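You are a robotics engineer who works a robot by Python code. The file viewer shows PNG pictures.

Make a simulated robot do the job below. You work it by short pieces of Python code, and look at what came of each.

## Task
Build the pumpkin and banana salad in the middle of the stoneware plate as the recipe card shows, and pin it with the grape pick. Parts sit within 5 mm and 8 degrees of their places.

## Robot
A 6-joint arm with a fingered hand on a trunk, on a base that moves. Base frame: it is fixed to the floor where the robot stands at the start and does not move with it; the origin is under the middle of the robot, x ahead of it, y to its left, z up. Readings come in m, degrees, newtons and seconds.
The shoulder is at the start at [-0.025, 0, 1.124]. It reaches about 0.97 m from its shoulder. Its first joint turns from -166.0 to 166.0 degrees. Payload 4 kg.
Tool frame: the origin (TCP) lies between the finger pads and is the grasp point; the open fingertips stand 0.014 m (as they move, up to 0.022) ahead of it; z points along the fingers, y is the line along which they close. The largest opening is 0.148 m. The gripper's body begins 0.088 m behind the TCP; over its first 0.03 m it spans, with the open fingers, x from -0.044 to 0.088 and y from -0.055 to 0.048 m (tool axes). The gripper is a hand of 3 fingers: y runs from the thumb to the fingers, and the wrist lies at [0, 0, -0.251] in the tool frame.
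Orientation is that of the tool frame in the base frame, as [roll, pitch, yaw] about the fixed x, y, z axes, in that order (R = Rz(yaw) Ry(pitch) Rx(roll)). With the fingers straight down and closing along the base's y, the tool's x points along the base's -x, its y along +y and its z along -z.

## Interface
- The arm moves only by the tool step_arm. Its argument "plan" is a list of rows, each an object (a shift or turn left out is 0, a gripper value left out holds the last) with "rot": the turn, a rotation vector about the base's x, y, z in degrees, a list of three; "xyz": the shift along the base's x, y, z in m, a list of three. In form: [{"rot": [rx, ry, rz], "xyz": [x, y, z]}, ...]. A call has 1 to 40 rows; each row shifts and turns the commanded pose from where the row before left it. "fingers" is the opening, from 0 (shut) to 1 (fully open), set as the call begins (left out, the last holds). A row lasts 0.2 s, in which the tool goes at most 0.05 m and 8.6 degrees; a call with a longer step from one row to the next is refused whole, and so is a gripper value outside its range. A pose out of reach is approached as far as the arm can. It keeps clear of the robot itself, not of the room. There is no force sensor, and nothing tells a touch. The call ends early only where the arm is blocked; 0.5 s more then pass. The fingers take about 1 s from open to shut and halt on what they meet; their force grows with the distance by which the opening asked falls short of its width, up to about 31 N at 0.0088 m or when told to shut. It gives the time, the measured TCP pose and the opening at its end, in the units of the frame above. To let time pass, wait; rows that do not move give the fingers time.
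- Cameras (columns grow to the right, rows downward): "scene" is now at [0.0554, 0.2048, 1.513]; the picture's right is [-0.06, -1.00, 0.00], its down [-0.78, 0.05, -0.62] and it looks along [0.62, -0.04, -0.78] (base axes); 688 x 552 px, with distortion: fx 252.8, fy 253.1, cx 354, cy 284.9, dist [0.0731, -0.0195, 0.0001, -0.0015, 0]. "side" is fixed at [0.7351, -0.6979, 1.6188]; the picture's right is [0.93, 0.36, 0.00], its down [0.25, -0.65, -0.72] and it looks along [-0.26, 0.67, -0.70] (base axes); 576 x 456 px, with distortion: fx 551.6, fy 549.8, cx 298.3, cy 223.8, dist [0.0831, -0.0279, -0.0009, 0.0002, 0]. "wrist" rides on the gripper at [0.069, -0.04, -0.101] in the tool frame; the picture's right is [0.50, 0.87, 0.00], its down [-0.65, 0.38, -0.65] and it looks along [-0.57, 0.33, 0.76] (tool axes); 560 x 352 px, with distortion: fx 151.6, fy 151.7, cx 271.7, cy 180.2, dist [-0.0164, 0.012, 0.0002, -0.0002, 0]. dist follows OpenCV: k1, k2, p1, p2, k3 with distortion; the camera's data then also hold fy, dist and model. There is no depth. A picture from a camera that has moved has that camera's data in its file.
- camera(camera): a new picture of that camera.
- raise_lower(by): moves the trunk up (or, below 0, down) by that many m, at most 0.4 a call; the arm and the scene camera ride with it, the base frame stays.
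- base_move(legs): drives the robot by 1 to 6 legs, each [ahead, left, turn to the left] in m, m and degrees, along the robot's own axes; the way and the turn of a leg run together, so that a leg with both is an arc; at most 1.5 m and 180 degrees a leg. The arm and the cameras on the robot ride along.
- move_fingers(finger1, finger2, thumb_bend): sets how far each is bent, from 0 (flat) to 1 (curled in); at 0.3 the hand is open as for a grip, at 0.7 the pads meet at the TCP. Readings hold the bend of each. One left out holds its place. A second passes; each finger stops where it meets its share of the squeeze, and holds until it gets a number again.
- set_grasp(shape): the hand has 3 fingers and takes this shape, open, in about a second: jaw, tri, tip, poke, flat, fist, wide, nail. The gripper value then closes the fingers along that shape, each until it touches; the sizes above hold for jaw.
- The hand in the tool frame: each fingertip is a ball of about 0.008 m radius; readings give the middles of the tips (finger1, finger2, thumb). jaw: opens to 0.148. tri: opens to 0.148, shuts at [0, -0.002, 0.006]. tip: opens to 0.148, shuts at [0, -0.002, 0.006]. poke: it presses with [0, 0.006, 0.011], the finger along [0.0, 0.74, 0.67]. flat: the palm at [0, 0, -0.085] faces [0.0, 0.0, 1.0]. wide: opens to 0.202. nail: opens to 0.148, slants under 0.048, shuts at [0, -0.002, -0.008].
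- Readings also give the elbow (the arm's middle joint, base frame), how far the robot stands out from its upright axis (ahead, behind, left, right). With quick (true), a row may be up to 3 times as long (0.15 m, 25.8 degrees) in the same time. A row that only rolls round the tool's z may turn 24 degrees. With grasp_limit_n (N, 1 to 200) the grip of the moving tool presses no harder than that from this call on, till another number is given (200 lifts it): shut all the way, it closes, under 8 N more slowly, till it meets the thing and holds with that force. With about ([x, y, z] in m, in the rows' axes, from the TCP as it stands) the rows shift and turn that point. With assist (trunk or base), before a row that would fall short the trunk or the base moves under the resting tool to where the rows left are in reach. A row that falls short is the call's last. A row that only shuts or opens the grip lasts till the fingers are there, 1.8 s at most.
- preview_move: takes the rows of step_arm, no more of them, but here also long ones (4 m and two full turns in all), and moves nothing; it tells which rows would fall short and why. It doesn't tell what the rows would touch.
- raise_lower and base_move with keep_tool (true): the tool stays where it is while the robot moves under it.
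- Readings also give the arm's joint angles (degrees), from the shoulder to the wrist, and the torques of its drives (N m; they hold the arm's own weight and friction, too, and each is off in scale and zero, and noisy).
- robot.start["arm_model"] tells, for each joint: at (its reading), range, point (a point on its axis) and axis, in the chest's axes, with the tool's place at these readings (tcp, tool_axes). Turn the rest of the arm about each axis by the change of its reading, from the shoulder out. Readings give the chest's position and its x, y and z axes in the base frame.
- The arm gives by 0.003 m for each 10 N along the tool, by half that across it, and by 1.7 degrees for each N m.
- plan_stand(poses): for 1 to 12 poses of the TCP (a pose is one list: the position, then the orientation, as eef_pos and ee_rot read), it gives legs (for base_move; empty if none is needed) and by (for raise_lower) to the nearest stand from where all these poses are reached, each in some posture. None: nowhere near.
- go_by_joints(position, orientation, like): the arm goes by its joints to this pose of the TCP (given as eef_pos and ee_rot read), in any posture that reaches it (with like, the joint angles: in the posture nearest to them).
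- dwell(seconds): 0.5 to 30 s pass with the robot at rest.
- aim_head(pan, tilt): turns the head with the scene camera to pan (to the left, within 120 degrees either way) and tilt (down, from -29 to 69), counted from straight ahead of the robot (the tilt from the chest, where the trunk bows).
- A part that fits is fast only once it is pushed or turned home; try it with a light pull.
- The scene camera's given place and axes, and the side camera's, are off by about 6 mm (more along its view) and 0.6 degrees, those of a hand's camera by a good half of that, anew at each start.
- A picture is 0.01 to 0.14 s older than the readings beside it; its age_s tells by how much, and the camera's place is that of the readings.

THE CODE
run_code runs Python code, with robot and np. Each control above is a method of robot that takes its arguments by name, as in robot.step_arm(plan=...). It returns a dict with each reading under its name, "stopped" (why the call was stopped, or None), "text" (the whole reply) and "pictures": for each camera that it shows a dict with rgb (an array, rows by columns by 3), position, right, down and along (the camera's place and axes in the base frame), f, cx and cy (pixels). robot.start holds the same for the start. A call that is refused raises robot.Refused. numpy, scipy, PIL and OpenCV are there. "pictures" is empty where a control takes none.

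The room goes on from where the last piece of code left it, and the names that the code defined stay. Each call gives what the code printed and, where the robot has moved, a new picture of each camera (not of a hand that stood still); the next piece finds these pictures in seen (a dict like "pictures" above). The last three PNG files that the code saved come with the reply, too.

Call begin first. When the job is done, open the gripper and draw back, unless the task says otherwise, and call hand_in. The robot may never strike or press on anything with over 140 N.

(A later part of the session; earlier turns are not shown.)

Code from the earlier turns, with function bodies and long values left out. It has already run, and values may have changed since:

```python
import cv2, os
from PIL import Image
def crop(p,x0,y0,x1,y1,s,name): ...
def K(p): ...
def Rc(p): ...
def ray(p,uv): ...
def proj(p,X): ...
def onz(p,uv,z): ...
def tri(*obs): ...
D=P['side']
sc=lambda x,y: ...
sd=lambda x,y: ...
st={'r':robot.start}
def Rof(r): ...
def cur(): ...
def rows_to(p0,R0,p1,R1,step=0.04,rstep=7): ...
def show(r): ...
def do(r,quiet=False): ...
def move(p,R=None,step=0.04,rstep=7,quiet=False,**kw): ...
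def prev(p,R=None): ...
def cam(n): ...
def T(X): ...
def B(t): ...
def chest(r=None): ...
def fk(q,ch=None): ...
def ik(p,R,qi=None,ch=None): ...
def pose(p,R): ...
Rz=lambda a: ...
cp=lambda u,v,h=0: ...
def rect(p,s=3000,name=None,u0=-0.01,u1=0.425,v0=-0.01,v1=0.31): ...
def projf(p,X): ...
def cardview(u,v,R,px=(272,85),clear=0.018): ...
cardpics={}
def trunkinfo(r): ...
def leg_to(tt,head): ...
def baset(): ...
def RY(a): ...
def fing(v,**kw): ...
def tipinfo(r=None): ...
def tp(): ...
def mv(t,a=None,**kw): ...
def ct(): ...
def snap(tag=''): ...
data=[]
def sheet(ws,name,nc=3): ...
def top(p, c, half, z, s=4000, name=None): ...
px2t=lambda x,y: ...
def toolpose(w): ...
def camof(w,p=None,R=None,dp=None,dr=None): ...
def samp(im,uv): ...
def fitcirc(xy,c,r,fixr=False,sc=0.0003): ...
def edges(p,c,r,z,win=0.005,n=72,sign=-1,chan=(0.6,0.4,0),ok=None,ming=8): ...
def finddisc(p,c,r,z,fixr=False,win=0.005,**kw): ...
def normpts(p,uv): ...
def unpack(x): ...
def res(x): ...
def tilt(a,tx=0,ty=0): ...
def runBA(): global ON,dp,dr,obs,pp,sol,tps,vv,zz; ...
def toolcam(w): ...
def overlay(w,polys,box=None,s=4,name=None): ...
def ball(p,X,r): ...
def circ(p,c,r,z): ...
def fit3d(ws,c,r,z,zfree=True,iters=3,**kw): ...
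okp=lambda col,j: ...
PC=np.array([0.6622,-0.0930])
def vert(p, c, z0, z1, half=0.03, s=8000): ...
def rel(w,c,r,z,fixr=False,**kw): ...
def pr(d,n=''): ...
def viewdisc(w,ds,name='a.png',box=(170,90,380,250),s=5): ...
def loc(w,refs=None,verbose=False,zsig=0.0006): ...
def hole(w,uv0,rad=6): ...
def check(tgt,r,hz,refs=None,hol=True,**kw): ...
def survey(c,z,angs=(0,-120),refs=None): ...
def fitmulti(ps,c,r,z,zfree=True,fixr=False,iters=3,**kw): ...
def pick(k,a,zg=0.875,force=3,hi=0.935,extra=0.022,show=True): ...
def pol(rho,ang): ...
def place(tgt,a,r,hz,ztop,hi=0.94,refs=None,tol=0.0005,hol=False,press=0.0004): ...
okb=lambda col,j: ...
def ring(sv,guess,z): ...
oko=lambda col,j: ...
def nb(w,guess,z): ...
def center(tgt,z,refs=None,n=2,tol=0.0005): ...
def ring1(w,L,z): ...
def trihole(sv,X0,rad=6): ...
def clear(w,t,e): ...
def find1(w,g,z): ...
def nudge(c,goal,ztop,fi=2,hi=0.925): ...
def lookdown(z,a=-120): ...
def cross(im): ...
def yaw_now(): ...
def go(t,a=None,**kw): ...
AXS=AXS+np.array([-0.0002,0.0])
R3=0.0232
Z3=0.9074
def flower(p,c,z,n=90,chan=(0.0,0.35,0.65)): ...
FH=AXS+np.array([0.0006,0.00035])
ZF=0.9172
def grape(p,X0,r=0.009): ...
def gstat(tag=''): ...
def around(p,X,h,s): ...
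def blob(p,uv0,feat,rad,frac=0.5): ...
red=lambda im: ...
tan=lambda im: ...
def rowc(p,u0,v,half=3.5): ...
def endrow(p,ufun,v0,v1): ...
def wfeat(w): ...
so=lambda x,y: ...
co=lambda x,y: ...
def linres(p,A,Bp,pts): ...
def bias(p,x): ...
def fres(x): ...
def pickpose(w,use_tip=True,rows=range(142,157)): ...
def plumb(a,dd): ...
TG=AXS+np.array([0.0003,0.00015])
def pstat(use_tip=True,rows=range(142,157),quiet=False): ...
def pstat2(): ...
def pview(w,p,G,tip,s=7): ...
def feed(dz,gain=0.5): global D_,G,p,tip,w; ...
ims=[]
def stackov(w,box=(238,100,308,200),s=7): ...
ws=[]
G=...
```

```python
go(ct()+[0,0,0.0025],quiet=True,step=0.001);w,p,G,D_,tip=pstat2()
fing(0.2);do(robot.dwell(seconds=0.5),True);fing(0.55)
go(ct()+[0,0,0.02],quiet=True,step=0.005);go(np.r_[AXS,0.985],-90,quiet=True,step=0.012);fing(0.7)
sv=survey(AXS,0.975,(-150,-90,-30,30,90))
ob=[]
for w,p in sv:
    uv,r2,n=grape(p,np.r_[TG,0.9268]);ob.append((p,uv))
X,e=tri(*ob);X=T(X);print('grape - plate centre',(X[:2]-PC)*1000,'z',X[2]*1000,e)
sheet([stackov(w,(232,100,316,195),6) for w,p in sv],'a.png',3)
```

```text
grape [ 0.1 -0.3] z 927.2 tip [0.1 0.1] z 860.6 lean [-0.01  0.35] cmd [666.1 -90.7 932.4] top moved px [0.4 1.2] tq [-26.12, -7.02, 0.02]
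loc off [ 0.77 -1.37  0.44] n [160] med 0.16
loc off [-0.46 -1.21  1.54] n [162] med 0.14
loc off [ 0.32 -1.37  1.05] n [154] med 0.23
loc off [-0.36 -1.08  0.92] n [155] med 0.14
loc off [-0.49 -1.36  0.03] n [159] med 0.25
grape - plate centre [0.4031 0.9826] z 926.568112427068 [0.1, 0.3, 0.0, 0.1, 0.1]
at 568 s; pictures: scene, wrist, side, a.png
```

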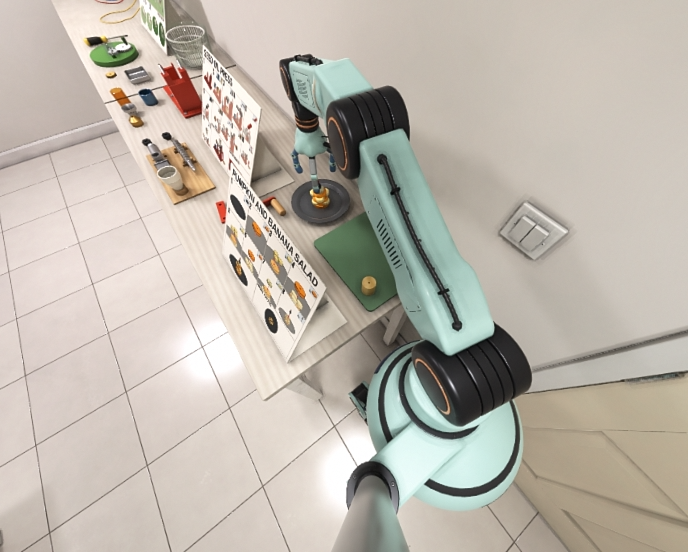

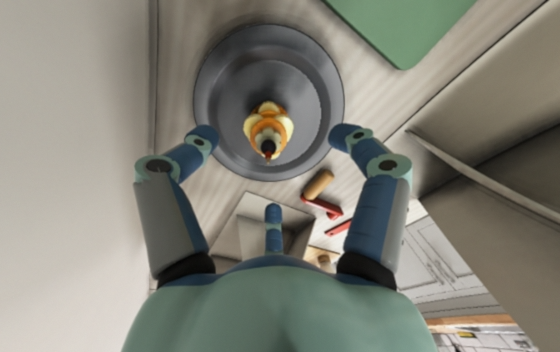

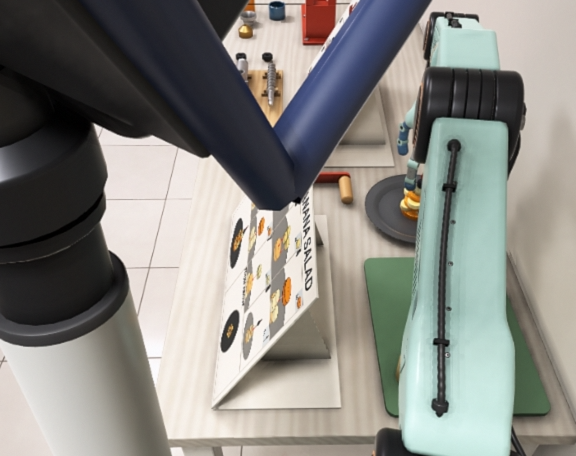

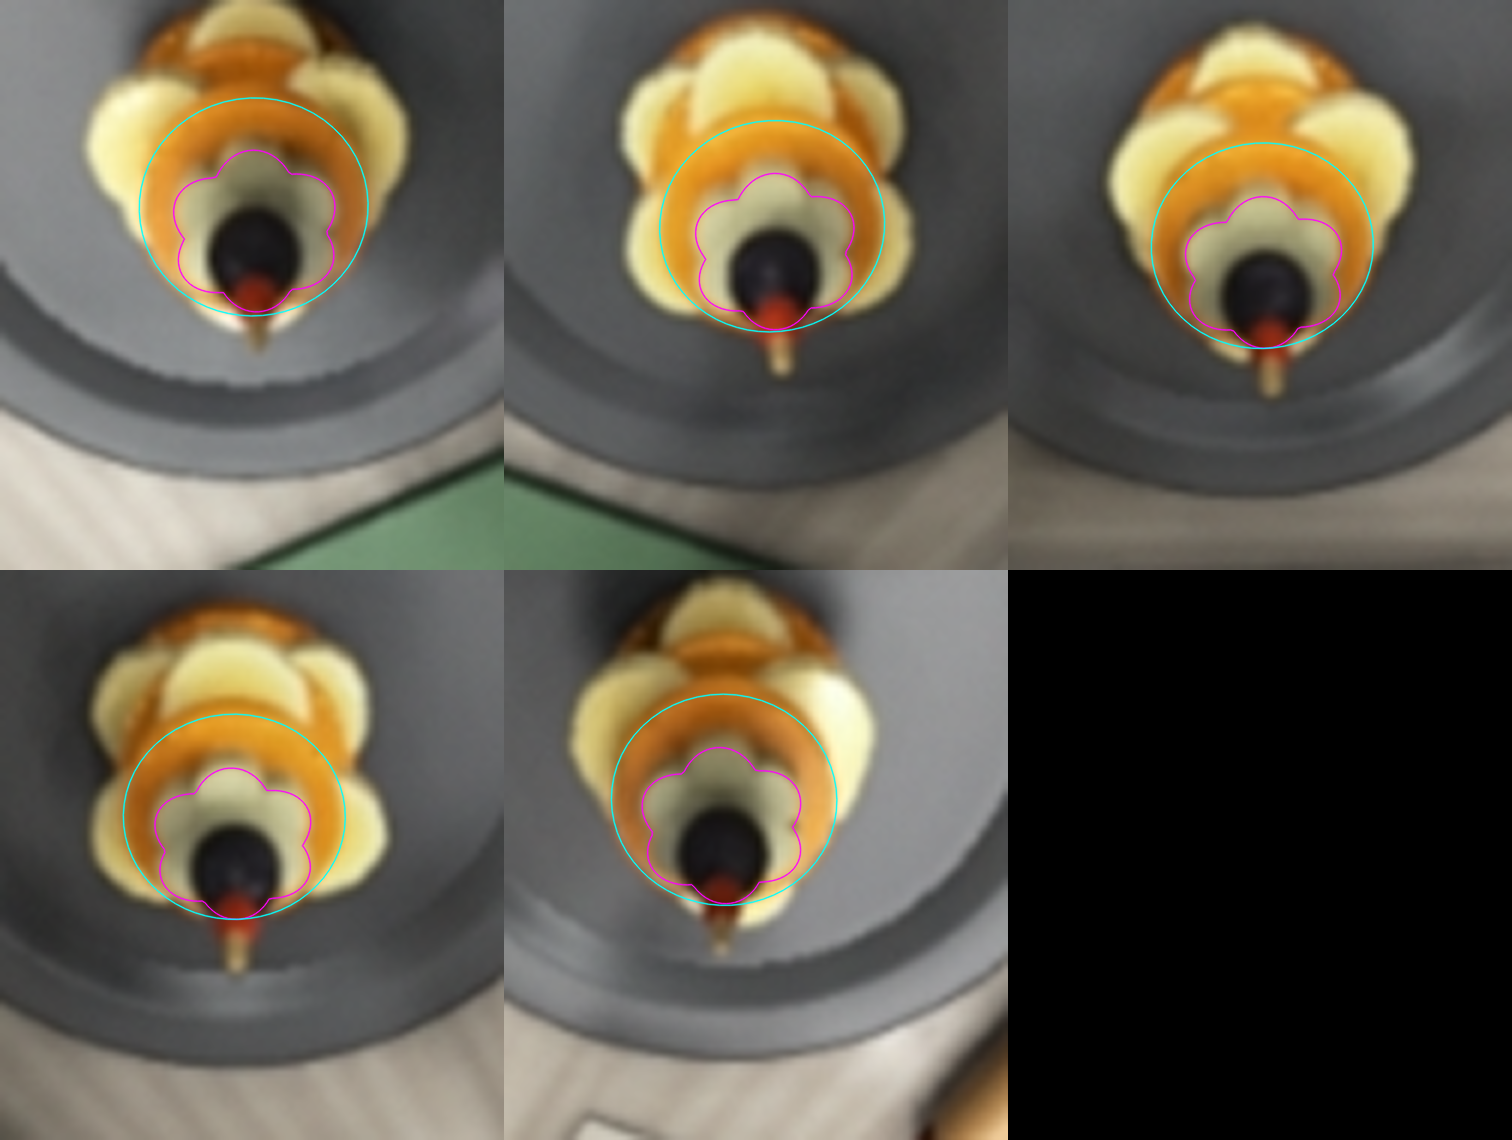

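```python
go([0.67,-0.2,1.01],60,quiet=True,step=0.025);go([0.70,-0.25,0.97],10,quiet=True,fingers=0.2)
go([0.70,-0.24,0.90],quiet=True,step=0.02);wa=snap()
go([0.66,-0.26,0.91],105,quiet=True);wb=snap()
def sideview(w):
    # undistorted view, turned toward the stack
    p=camof(w);o=p['position'];X=B(np.r_[AXS,0.905]);d=X-o;L=np.linalg.norm(d);d/=L;r_=np.cross(d,[0,0,1.]);r_/=np.linalg.norm(r_);dn=np.cross(d,r_)
    g=(np.arange(700)-350)/5500;U,V=np.meshgrid(g,g);uv=projf(p,(X+U[...,None]*r_+V[...,None]*dn).reshape(-1,3)).reshape(700,700,2).astype(np.float32)
    return cv2.remap(w['rgb'],uv[...,0],uv[...,1],cv2.INTER_CUBIC)
sheet([sideview(wa),sideview(wb)],'a.png',2)
```

```text
at 575 s; pictures: scene, wrist, side, a.png
```

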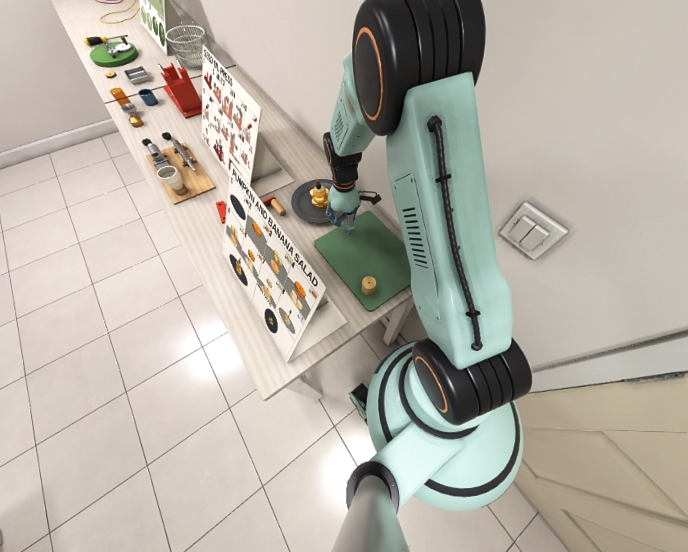

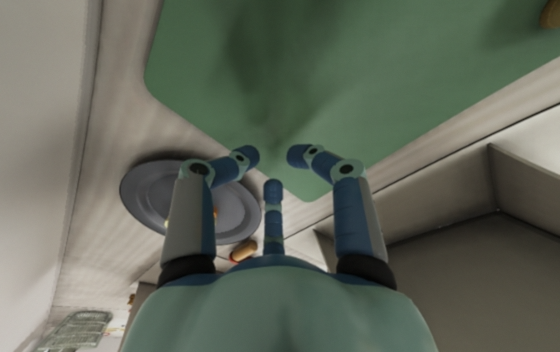

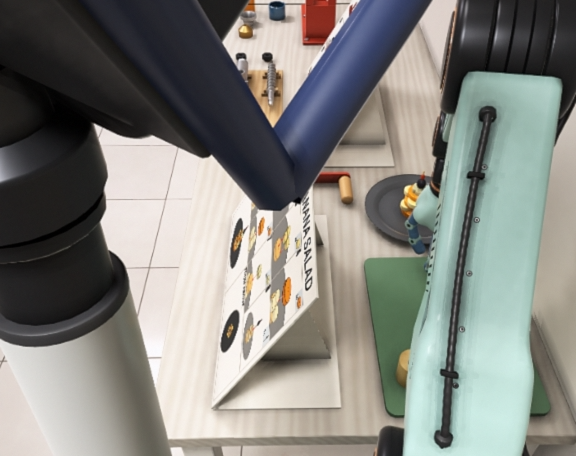

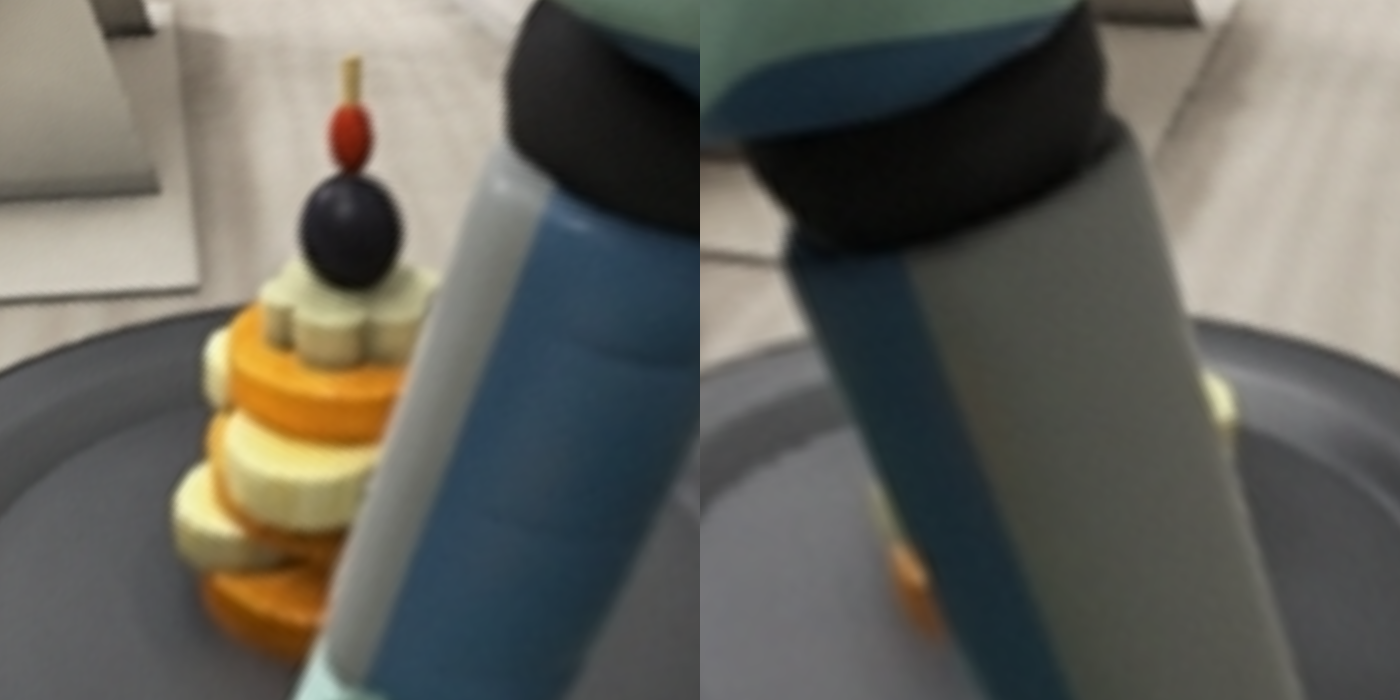

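```python
go([0.69,-0.25,0.905],-12,quiet=True);wa=snap()
go([0.67,-0.27,1.05],0,quiet=True,step=0.025);go([0.56,-0.42,1.22],60,quiet=True,step=0.03,fingers=1.0)
r=do(robot.base_move(legs=[[-0.3,0.0,0]]));r=do(robot.base_move(legs=[[0,0.45,0]]));print(baset())
r=do(robot.dwell(seconds=3),True)
d=cam('side');cardf=rect(cardpics['f'],10500,None,0.077,0.077+700/10500-1e-6,0.21,0.21+0.085)
cardf=cv2.resize(cardf,(int(cardf.shape[1]*700/cardf.shape[0]),700))
Image.fromarray(np.hstack([sideview(wa),cardf])).save('a.png')
Image.fromarray(np.hstack([cv2.resize(im,None,fx=1.5,fy=1.5,interpolation=cv2.INTER_CUBIC) for im in (D['rgb'],d['rgb'])])).save('b.png')
```

```text
t 585.5 pos [0.7845, -0.461, 1.2195] rot [-179.7, -0.3, -98.6] gap 0.1481 stopped None q [3.7, -11.6, 0.0, 110.1, 0.4, 75.5, -63.3]
t 589.8 pos [0.3667, -0.6281, 1.2183] rot [-179.7, -0.3, -99.0] gap 0.1481 stopped None q [3.7, -11.6, 0.0, 110.1, 0.4, 75.5, -63.3]
(array([ 0.0869, -1.0492]), np.float64(89.9))
at 593 s; pictures: scene, wrist, side, a.png, b.png
```

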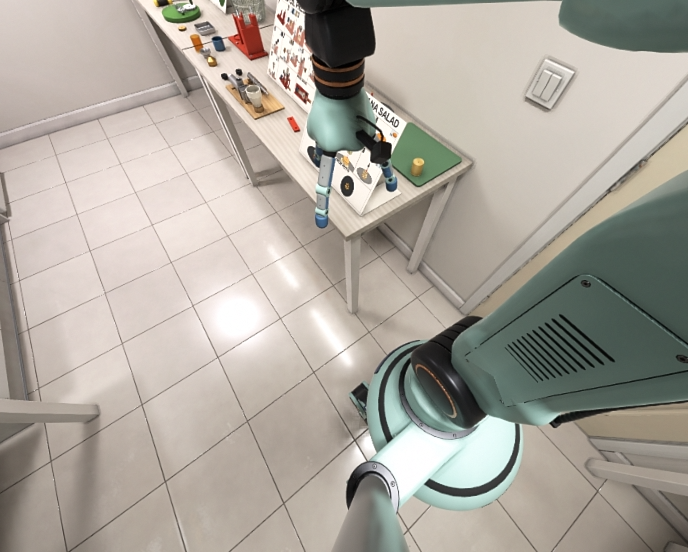

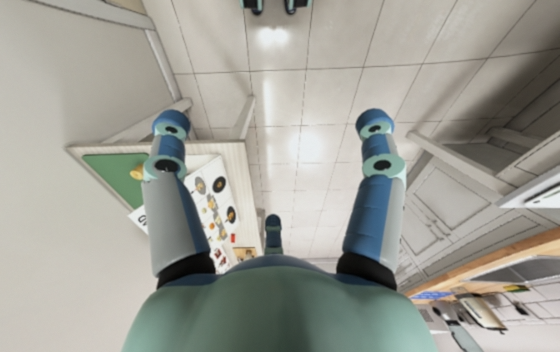

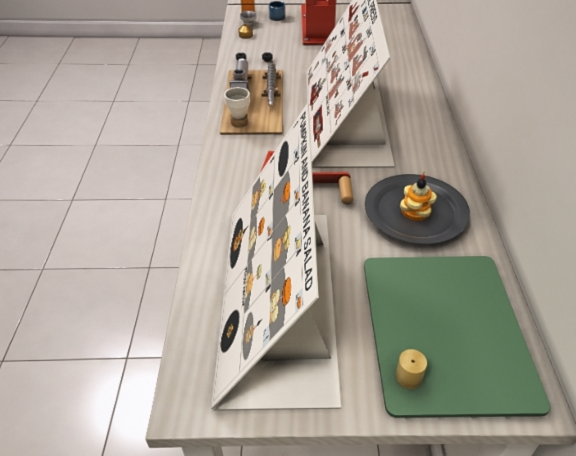

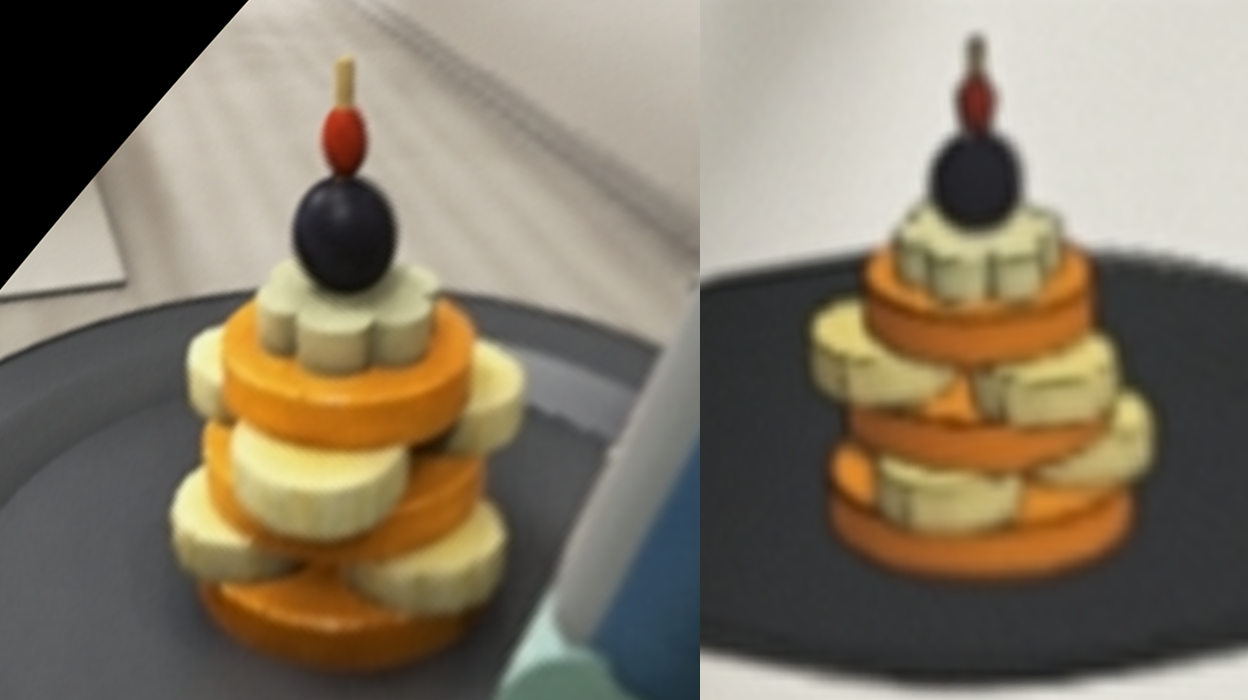

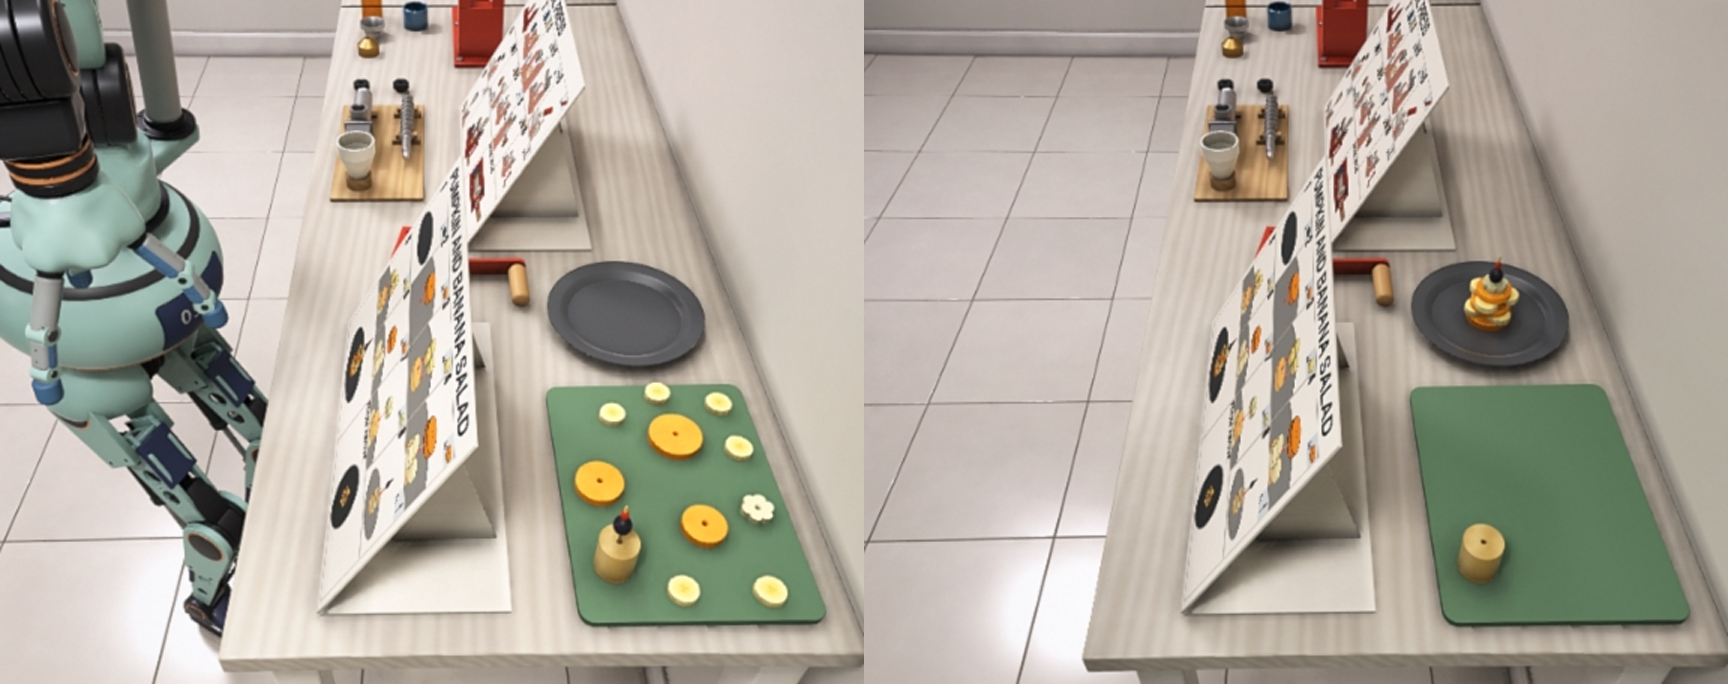

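Request:
hand_in()

```text
Handed in.
```

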